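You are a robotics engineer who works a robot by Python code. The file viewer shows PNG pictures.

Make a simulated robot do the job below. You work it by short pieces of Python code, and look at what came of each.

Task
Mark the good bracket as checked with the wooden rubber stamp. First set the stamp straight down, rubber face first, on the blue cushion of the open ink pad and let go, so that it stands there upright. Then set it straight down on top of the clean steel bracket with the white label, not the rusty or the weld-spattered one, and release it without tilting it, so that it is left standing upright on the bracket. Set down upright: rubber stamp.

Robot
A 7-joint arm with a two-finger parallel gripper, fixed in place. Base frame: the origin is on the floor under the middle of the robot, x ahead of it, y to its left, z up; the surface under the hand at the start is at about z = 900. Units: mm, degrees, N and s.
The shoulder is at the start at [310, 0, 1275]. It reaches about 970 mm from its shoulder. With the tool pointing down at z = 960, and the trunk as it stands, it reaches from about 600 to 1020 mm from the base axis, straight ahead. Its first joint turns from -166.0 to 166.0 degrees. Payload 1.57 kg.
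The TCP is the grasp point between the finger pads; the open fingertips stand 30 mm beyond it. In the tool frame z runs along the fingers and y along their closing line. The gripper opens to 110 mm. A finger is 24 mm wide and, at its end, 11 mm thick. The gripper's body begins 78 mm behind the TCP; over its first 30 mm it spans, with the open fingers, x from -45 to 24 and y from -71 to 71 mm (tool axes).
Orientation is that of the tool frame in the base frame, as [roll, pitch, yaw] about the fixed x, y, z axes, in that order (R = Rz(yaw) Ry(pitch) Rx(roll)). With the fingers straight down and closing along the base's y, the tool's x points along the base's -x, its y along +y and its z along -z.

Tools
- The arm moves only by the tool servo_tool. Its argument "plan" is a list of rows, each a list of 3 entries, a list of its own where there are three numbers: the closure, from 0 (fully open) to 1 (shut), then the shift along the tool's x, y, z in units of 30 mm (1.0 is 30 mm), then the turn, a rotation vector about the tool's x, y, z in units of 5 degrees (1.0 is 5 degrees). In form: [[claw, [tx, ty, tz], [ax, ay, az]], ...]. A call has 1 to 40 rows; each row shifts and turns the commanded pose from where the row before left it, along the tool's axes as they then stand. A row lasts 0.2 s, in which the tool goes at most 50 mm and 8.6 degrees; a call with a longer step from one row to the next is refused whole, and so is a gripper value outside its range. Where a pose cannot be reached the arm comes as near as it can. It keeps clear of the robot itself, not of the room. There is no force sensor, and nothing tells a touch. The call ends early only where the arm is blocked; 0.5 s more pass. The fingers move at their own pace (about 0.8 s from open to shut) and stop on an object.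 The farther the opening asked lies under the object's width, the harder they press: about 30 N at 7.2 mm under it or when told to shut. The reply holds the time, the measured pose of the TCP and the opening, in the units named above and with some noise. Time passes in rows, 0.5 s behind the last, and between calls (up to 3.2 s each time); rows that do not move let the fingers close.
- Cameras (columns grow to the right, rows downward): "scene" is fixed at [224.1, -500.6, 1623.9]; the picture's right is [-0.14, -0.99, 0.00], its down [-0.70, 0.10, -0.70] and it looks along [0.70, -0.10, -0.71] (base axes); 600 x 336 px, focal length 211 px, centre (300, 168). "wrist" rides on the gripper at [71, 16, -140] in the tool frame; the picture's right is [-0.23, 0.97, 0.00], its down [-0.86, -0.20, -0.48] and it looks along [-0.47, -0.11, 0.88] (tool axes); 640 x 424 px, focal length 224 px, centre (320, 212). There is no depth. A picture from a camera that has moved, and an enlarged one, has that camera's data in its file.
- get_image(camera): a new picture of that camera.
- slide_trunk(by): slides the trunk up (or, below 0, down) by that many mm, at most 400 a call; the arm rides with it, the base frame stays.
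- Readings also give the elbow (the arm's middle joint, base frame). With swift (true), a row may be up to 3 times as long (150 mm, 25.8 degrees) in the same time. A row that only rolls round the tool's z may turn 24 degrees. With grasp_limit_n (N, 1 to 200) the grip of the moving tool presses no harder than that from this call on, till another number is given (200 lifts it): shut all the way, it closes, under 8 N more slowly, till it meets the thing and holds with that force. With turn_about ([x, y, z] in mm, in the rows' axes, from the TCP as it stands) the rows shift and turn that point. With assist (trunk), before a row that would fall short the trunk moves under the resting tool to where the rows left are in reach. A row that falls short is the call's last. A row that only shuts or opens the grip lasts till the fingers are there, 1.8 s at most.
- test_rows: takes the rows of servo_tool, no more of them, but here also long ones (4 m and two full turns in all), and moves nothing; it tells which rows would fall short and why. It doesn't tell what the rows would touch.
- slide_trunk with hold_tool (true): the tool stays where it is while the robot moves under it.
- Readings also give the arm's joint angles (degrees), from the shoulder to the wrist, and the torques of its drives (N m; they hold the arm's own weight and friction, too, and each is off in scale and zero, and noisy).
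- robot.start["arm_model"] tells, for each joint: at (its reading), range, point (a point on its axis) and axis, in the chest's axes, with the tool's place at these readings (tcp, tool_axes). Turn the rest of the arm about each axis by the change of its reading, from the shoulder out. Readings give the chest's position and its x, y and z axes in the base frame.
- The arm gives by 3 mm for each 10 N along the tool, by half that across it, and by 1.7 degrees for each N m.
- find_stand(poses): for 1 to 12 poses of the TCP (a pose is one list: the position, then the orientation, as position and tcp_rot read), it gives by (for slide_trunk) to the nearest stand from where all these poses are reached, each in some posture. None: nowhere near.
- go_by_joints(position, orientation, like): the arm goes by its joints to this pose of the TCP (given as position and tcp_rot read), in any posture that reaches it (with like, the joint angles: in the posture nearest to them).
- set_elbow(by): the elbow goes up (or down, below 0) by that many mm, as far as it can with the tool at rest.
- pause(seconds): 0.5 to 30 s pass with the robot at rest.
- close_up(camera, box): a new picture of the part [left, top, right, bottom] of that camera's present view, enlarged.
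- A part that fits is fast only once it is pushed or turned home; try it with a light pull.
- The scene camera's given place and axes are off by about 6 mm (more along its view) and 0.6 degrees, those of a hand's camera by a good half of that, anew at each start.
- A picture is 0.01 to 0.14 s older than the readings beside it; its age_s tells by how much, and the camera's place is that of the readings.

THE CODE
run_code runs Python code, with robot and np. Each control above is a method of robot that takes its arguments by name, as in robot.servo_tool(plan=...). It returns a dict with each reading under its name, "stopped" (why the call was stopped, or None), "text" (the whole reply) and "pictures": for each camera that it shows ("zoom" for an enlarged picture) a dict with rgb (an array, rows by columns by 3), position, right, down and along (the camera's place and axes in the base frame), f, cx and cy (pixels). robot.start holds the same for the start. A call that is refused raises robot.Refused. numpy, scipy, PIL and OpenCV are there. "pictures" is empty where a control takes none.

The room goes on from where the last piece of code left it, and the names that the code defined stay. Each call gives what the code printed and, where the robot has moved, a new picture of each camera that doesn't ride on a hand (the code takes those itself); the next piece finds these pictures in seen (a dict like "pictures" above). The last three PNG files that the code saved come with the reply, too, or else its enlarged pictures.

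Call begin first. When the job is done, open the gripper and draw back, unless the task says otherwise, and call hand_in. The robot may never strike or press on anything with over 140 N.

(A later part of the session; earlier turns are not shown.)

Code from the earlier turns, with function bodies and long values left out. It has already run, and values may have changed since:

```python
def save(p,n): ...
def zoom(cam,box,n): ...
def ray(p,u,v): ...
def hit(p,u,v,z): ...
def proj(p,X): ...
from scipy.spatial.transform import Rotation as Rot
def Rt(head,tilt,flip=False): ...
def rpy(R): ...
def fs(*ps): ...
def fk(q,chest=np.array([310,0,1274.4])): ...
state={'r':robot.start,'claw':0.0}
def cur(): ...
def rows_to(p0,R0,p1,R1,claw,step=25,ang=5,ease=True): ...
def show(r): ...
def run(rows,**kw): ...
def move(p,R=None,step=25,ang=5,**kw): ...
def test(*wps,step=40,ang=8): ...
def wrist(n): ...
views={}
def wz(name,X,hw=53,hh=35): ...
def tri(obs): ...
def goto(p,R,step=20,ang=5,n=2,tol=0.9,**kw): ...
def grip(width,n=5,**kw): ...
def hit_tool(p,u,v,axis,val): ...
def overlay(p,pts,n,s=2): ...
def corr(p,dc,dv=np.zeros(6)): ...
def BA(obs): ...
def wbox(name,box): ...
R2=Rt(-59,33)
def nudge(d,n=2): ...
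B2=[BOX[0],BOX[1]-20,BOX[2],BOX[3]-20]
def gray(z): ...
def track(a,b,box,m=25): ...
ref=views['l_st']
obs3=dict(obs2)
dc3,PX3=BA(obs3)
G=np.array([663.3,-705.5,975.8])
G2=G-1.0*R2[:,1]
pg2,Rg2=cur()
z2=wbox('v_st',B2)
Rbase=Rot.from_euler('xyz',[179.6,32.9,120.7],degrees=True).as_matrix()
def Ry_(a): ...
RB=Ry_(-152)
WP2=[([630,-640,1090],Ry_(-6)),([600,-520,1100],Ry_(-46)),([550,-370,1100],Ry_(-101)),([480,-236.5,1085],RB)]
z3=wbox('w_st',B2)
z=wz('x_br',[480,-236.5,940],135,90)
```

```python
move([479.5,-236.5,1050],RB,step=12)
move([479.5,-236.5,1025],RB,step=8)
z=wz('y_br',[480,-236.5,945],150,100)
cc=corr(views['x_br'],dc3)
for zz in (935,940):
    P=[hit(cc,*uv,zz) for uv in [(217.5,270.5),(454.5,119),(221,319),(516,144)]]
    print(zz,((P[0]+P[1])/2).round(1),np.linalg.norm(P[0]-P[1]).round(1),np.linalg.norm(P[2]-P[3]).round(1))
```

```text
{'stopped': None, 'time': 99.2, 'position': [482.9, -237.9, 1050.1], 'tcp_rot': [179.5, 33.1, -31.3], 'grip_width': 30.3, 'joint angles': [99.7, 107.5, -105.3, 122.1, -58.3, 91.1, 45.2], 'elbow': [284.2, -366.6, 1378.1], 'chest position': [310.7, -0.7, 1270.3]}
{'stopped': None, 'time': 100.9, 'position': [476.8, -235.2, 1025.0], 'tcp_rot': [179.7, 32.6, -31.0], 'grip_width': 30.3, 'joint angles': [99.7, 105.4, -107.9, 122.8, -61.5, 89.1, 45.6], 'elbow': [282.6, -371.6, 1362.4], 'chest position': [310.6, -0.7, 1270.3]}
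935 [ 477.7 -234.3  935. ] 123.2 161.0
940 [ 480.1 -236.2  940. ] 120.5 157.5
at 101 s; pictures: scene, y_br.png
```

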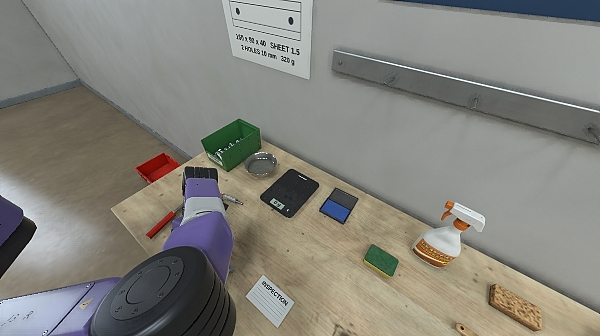

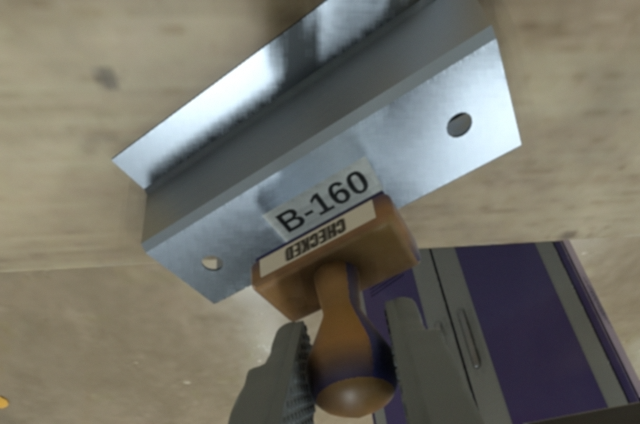

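```python
r=robot.pause(seconds=0.5);state['r']=r;show(r)
cc=corr(views['y_br'],dc3)
for zz in (935,938,940):
    P=[hit(cc,*uv,zz) for uv in [(211.5,263),(459.5,124.5),(215,303),(521,145)]]
    print(zz,((P[0]+P[1])/2).round(1),np.linalg.norm(P[0]-P[1]).round(1),np.linalg.norm(P[2]-P[3]).round(1))
obs4={k:list(v) for k,v in obs3.items()}
obs4['H1']+=[('x_br',217.5,270.5),('y_br',211.5,263)]
obs4['H2']+=[('x_br',454.5,119),('y_br',459.5,124.5)]
obs4['T1']+=[('x_br',221,319),('y_br',215,303)]
obs4['T2']+=[('x_br',516,144),('y_br',521,145)]
obs4['F1']+=[('x_br',118,166),('y_br',112,160)]
dc4,PX4=BA(obs4)
for k_ in ['K','L1','P3','H1','H2','T1','T2','F1','F2']: print(k_,PX4[k_].round(1))
print((PX4['H1']+PX4['H2'])/2)
```

```text
{'stopped': None, 'time': 101.4, 'position': [476.8, -235.2, 1025.0], 'tcp_rot': [179.7, 32.6, -31.0], 'grip_width': 30.3, 'joint angles': [99.7, 105.5, -107.9, 122.8, -61.5, 89.1, 45.6], 'elbow': [282.6, -371.6, 1362.4], 'chest position': [310.7, -0.7, 1270.3]}
935 [ 477.9 -233.3  935. ] 123.2 160.5
938 [ 479.8 -234.8  938. ] 121.1 157.7
940 [ 481.  -235.8  940. ] 119.6 155.8
cost 28.122164099900576 dc [-0.85 -1.14 -2.37  0.27  0.23  0.09]
K [ 596.9 -607.4  960. ]
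L1 [ 570.  -619.   905.2]
P3 [ 654.1 -764.   910.9]
H1 [ 492.7 -175.8  936.7]
H2 [ 463.7 -294.4  936.3]
T1 [ 473.6 -150.4  934.4]
T2 [ 434.8 -307.6  933.3]
F1 [ 540.5 -166.9  896.8]
F2 [ 502.2 -323.8  895.2]
[ 478.20087511 -235.08513208  936.50810605]
at 101 s; pictures: scene
```

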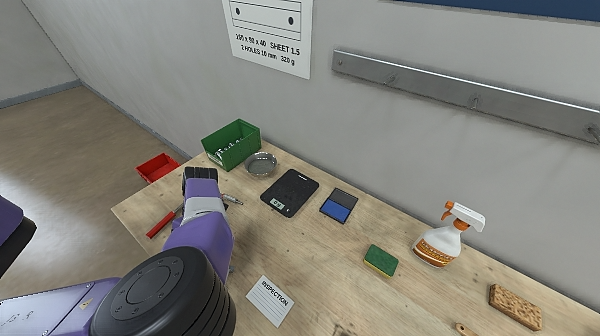

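```python
nudge([2.2,0,-5],n=2)
r=nudge([0,0,-12],n=4)
print(r['joint torques'])
B3=[170,40,470,240]
refb=wbox('z0_br',B3)
for i in range(2):
    r=nudge([0,0,-2.5]);z=wbox('z1_br',B3)
    print(r['joint torques'])
```

```text
{'stopped': None, 'time': 102.4, 'position': [479.3, -235.9, 1020.3], 'tcp_rot': [179.7, 32.6, -31.0], 'grip_width': 30.3, 'joint angles': [99.2, 105.0, -108.5, 122.4, -62.0, 88.8, 45.7], 'elbow': [285.1, -374.1, 1357.8], 'chest position': [310.7, -0.7, 1270.3]}
{'stopped': None, 'time': 103.5, 'position': [480.5, -234.7, 1008.0], 'tcp_rot': [179.8, 32.7, -31.1], 'grip_width': 30.3, 'joint angles': [98.6, 103.8, -109.9, 122.0, -63.4, 88.0, 45.9], 'elbow': [290.6, -375.5, 1350.7], 'chest position': [310.7, -0.7, 1270.3]}
[-0.66, 18.07, 7.72, -0.1, 0.55, 0.63, 0.11]
{'stopped': None, 'time': 104.2, 'position': [480.7, -235.7, 1006.1], 'tcp_rot': [179.8, 32.6, -31.1], 'grip_width': 30.3, 'joint angles': [98.6, 103.7, -110.0, 122.1, -63.6, 87.9, 46.0], 'elbow': [288.2, -376.9, 1348.9], 'chest position': [310.7, -0.7, 1270.3]}
[-0.64, 18.08, 7.77, 0.16, 0.61, 0.69, 0.09]
{'stopped': None, 'time': 105.1, 'position': [480.6, -234.9, 1003.5], 'tcp_rot': [179.8, 32.6, -31.1], 'grip_width': 30.3, 'joint angles': [98.4, 103.4, -110.4, 121.8, -63.9, 87.8, 45.9], 'elbow': [287.6, -377.0, 1345.2], 'chest position': [310.7, -0.7, 1270.3]}
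[-0.65, 17.48, 7.44, -0.2, 0.61, 0.78, 0.07]
at 105 s; pictures: scene, z0_br.png, z1_br.png
```

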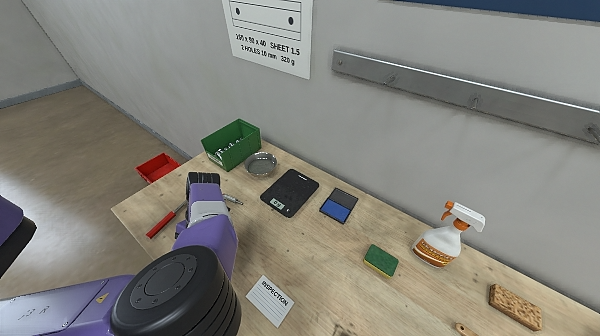

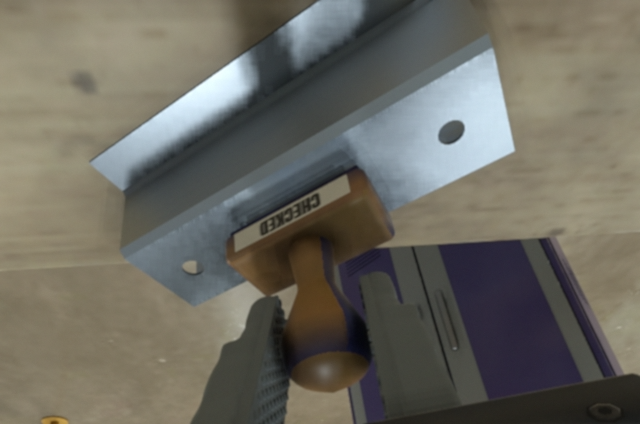

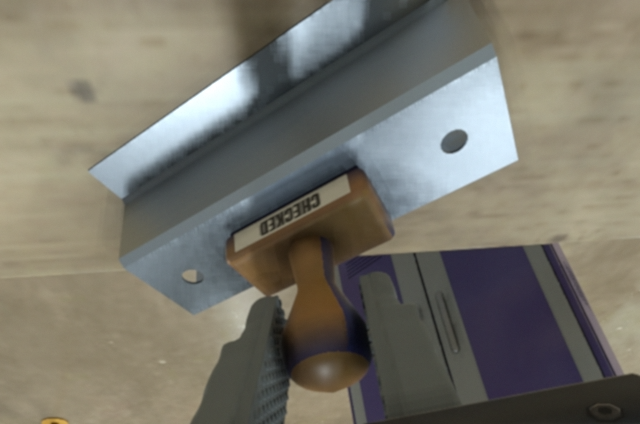

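```python
prev=views['z1_br']
for i in range(6):
    r=nudge([0,0,-1.2]);z=wbox('z2_br',B3)
    tq=r['joint torques']
    print(tq,'hole',track(prev,z,[430,120,480,165]),'stamp',track(prev,z,[255,190,325,240],m=8));prev=z
    if tq[1]<16.6: break
```

```text
{'stopped': None, 'time': 105.8, 'position': [480.4, -234.5, 1000.3], 'tcp_rot': [179.8, 32.6, -31.1], 'grip_width': 30.3, 'joint angles': [98.4, 103.3, -110.5, 121.9, -64.1, 87.6, 46.0], 'elbow': [289.9, -377.3, 1344.9], 'chest position': [310.7, -0.7, 1270.3]}
[-0.53, 17.89, 7.52, 0.24, 0.6, 0.67, 0.09] hole (1.0, 0.9) stamp (0.1, 0.1)
{'stopped': None, 'time': 106.5, 'position': [480.7, -234.7, 1000.2], 'tcp_rot': [179.6, 32.9, -31.2], 'grip_width': 30.3, 'joint angles': [98.3, 103.3, -110.6, 121.7, -64.0, 87.8, 46.0], 'elbow': [289.9, -377.3, 1344.9], 'chest position': [310.6, -0.6, 1270.4]}
[-0.42, 17.81, 7.03, -0.38, -0.01, 0.31, 0.03] hole (-0.3, 0.6) stamp (0.2, 0.2)
{'stopped': None, 'time': 107.2, 'position': [481.7, -236.1, 1001.2], 'tcp_rot': [179.7, 32.7, -31.1], 'grip_width': 30.3, 'joint angles': [98.2, 103.3, -110.6, 121.6, -64.0, 87.8, 46.0], 'elbow': [292.5, -377.5, 1347.8], 'chest position': [310.5, -0.5, 1270.4]}
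[-0.43, 17.46, 6.61, -0.36, -0.54, -0.13, 0.08] hole (0.0, 0.5) stamp (0.3, 0.2)
{'stopped': None, 'time': 107.9, 'position': [481.8, -236.1, 1001.2], 'tcp_rot': [179.7, 32.7, -31.1], 'grip_width': 30.3, 'joint angles': [98.1, 103.2, -110.6, 121.6, -64.0, 87.8, 46.1], 'elbow': [292.5, -377.5, 1347.8], 'chest position': [310.4, -0.6, 1270.4]}
[-0.83, 15.98, 6.18, -0.25, -0.35, -0.73, 0.0] hole (0.1, 0.2) stamp (0.2, 0.2)
at 108 s; pictures: scene, z2_br.png
```

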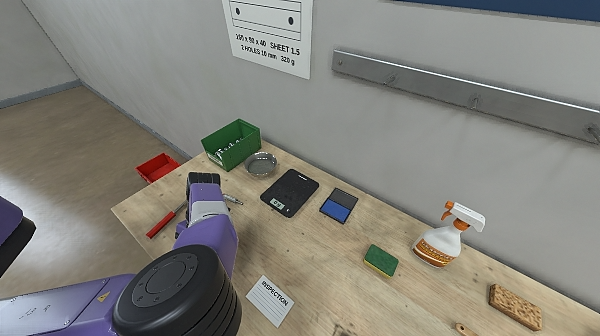

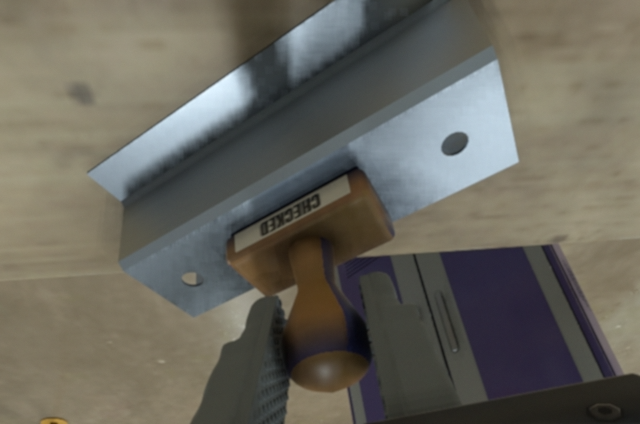

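```python
r=nudge([0,0,2.8]);print(r['joint torques'])
grip(40,n=4)
grip(75,n=4)
z=wbox('z3_br',B3)
print('hole',track(prev,z,[430,120,480,165]),'stamp',track(prev,z,[255,190,325,240],m=8))
p0,R0=cur()
move(p0-80*R0[:,2],R0,step=15)
grip(110,n=3)
z=wz('z4_br',[480,-235,960],135,90)
```

```text
{'stopped': None, 'time': 108.6, 'position': [481.6, -236.1, 1001.3], 'tcp_rot': [179.8, 32.6, -31.2], 'grip_width': 30.3, 'joint angles': [98.3, 103.3, -110.5, 121.9, -64.1, 87.6, 46.0], 'elbow': [290.5, -372.8, 1344.7], 'chest position': [310.6, -0.7, 1270.2]}
[-0.58, 16.65, 6.69, 0.11, 0.47, 0.39, 0.0]
{'stopped': None, 'time': 110.0, 'position': [479.7, -235.5, 1001.9], 'tcp_rot': [179.8, 32.6, -31.1], 'grip_width': 40.1, 'joint angles': [98.3, 103.2, -110.7, 121.8, -64.2, 87.6, 46.0], 'elbow': [290.5, -372.8, 1344.7], 'chest position': [310.7, -0.7, 1270.3]}
{'stopped': None, 'time': 111.4, 'position': [479.3, -235.1, 1001.8], 'tcp_rot': [179.7, 32.7, -31.2], 'grip_width': 75.0, 'joint angles': [98.3, 103.2, -110.7, 121.9, -64.2, 87.6, 46.0], 'elbow': [290.5, -372.8, 1344.7], 'chest position': [310.7, -0.7, 1270.3]}
hole (0.8, 0.2) stamp (-0.7, 0.9)
{'stopped': None, 'time': 113.6, 'position': [516.7, -256.8, 1068.7], 'tcp_rot': [179.7, 32.7, -31.2], 'grip_width': 75.0, 'joint angles': [95.8, 108.3, -104.1, 114.7, -55.9, 94.0, 42.4], 'elbow': [311.4, -367.1, 1383.3], 'chest position': [310.7, -0.7, 1270.3]}
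{'stopped': None, 'time': 114.7, 'position': [517.1, -255.4, 1067.3], 'tcp_rot': [179.7, 32.7, -31.2], 'grip_width': 110.1, 'joint angles': [95.8, 108.2, -104.2, 114.8, -55.9, 94.0, 42.4], 'elbow': [311.4, -367.1, 1383.3], 'chest position': [310.7, -0.7, 1270.3]}
at 115 s; pictures: scene, z3_br.png, z4_br.png
```

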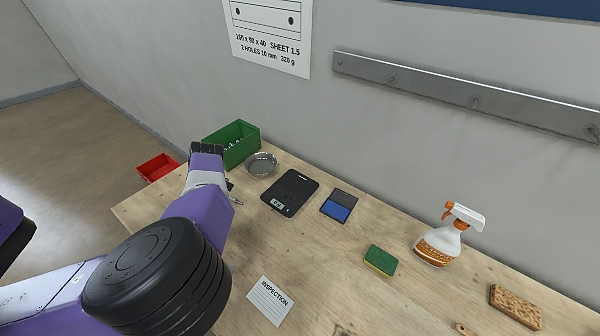

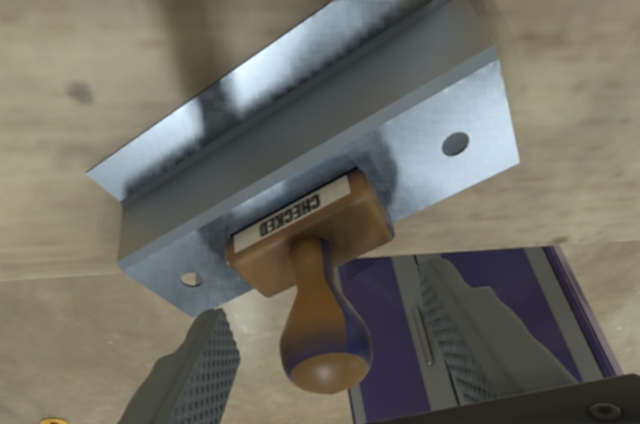

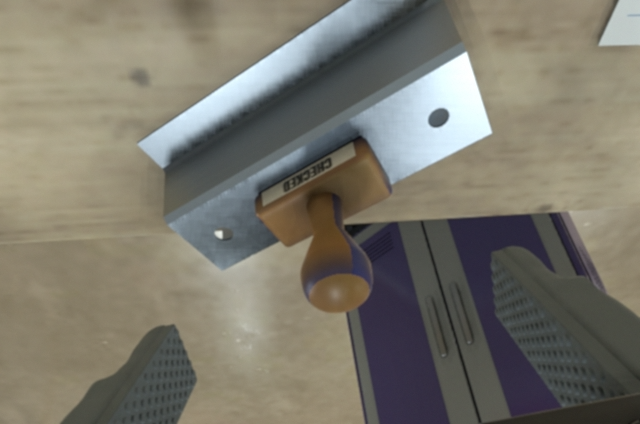

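```python
p0,R0=cur()
W=[([545,-265,1140],Rt(-211,25)),([670,-70,1200],Rt(-190,0))]
test(*W)
for wp in W:
    r=move(*wp,step=25)
    if r['stopped']: break
r=robot.pause(seconds=2);state['r']=r
zf=zoom('scene',[155,240,265,302],'z1.png')
zf2=zoom('scene',[130,110,480,306],'z2.png')
wf=wrist('wf.png')
```

```text
8 every row is in reach
{'stopped': None, 'time': 116.7, 'position': [545.5, -266.2, 1139.7], 'tcp_rot': [179.8, 24.8, -31.1], 'grip_width': 110.1, 'joint angles': [98.0, 111.3, -92.1, 113.3, -54.2, 98.0, 43.9], 'elbow': [299.7, -356.9, 1407.1], 'chest position': [310.7, -0.7, 1270.8]}
{'stopped': None, 'time': 120.3, 'position': [668.4, -70.5, 1201.6], 'tcp_rot': [179.9, 0.2, -9.8], 'grip_width': 110.1, 'joint angles': [72.0, 107.2, -70.6, 124.5, -64.7, 95.5, 66.6], 'elbow': [456.0, -328.8, 1397.9], 'chest position': [309.8, 0.3, 1271.9]}
at 122 s; pictures: scene, z1.png, z2.png, wf.png
```

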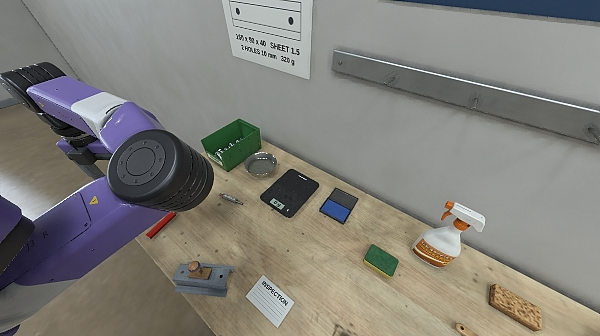

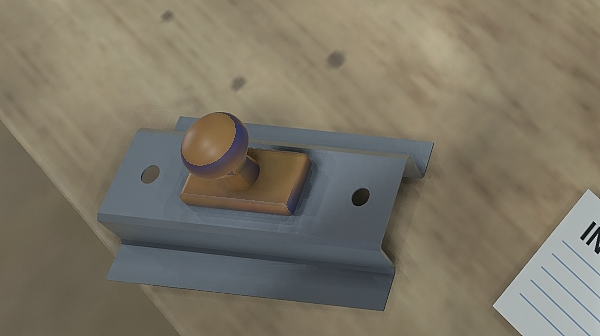

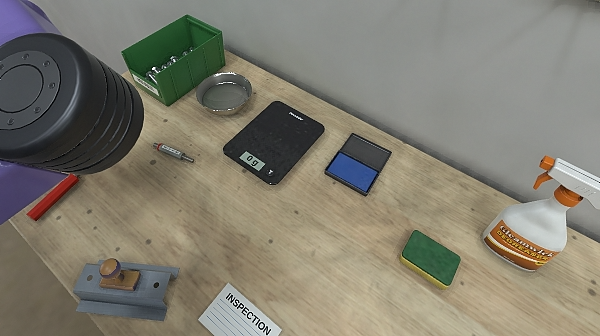

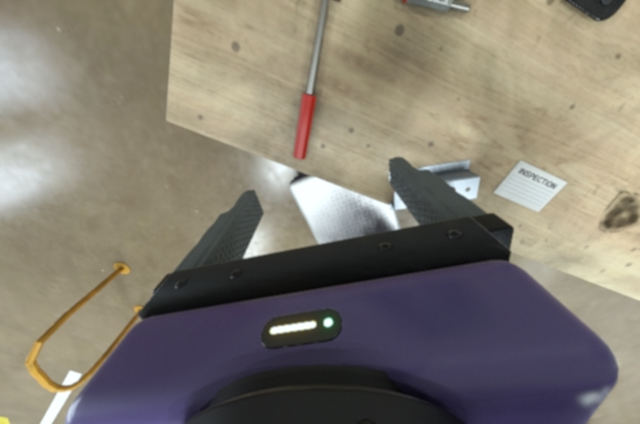

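Request:
hand_in()

```text
Handed in.
```

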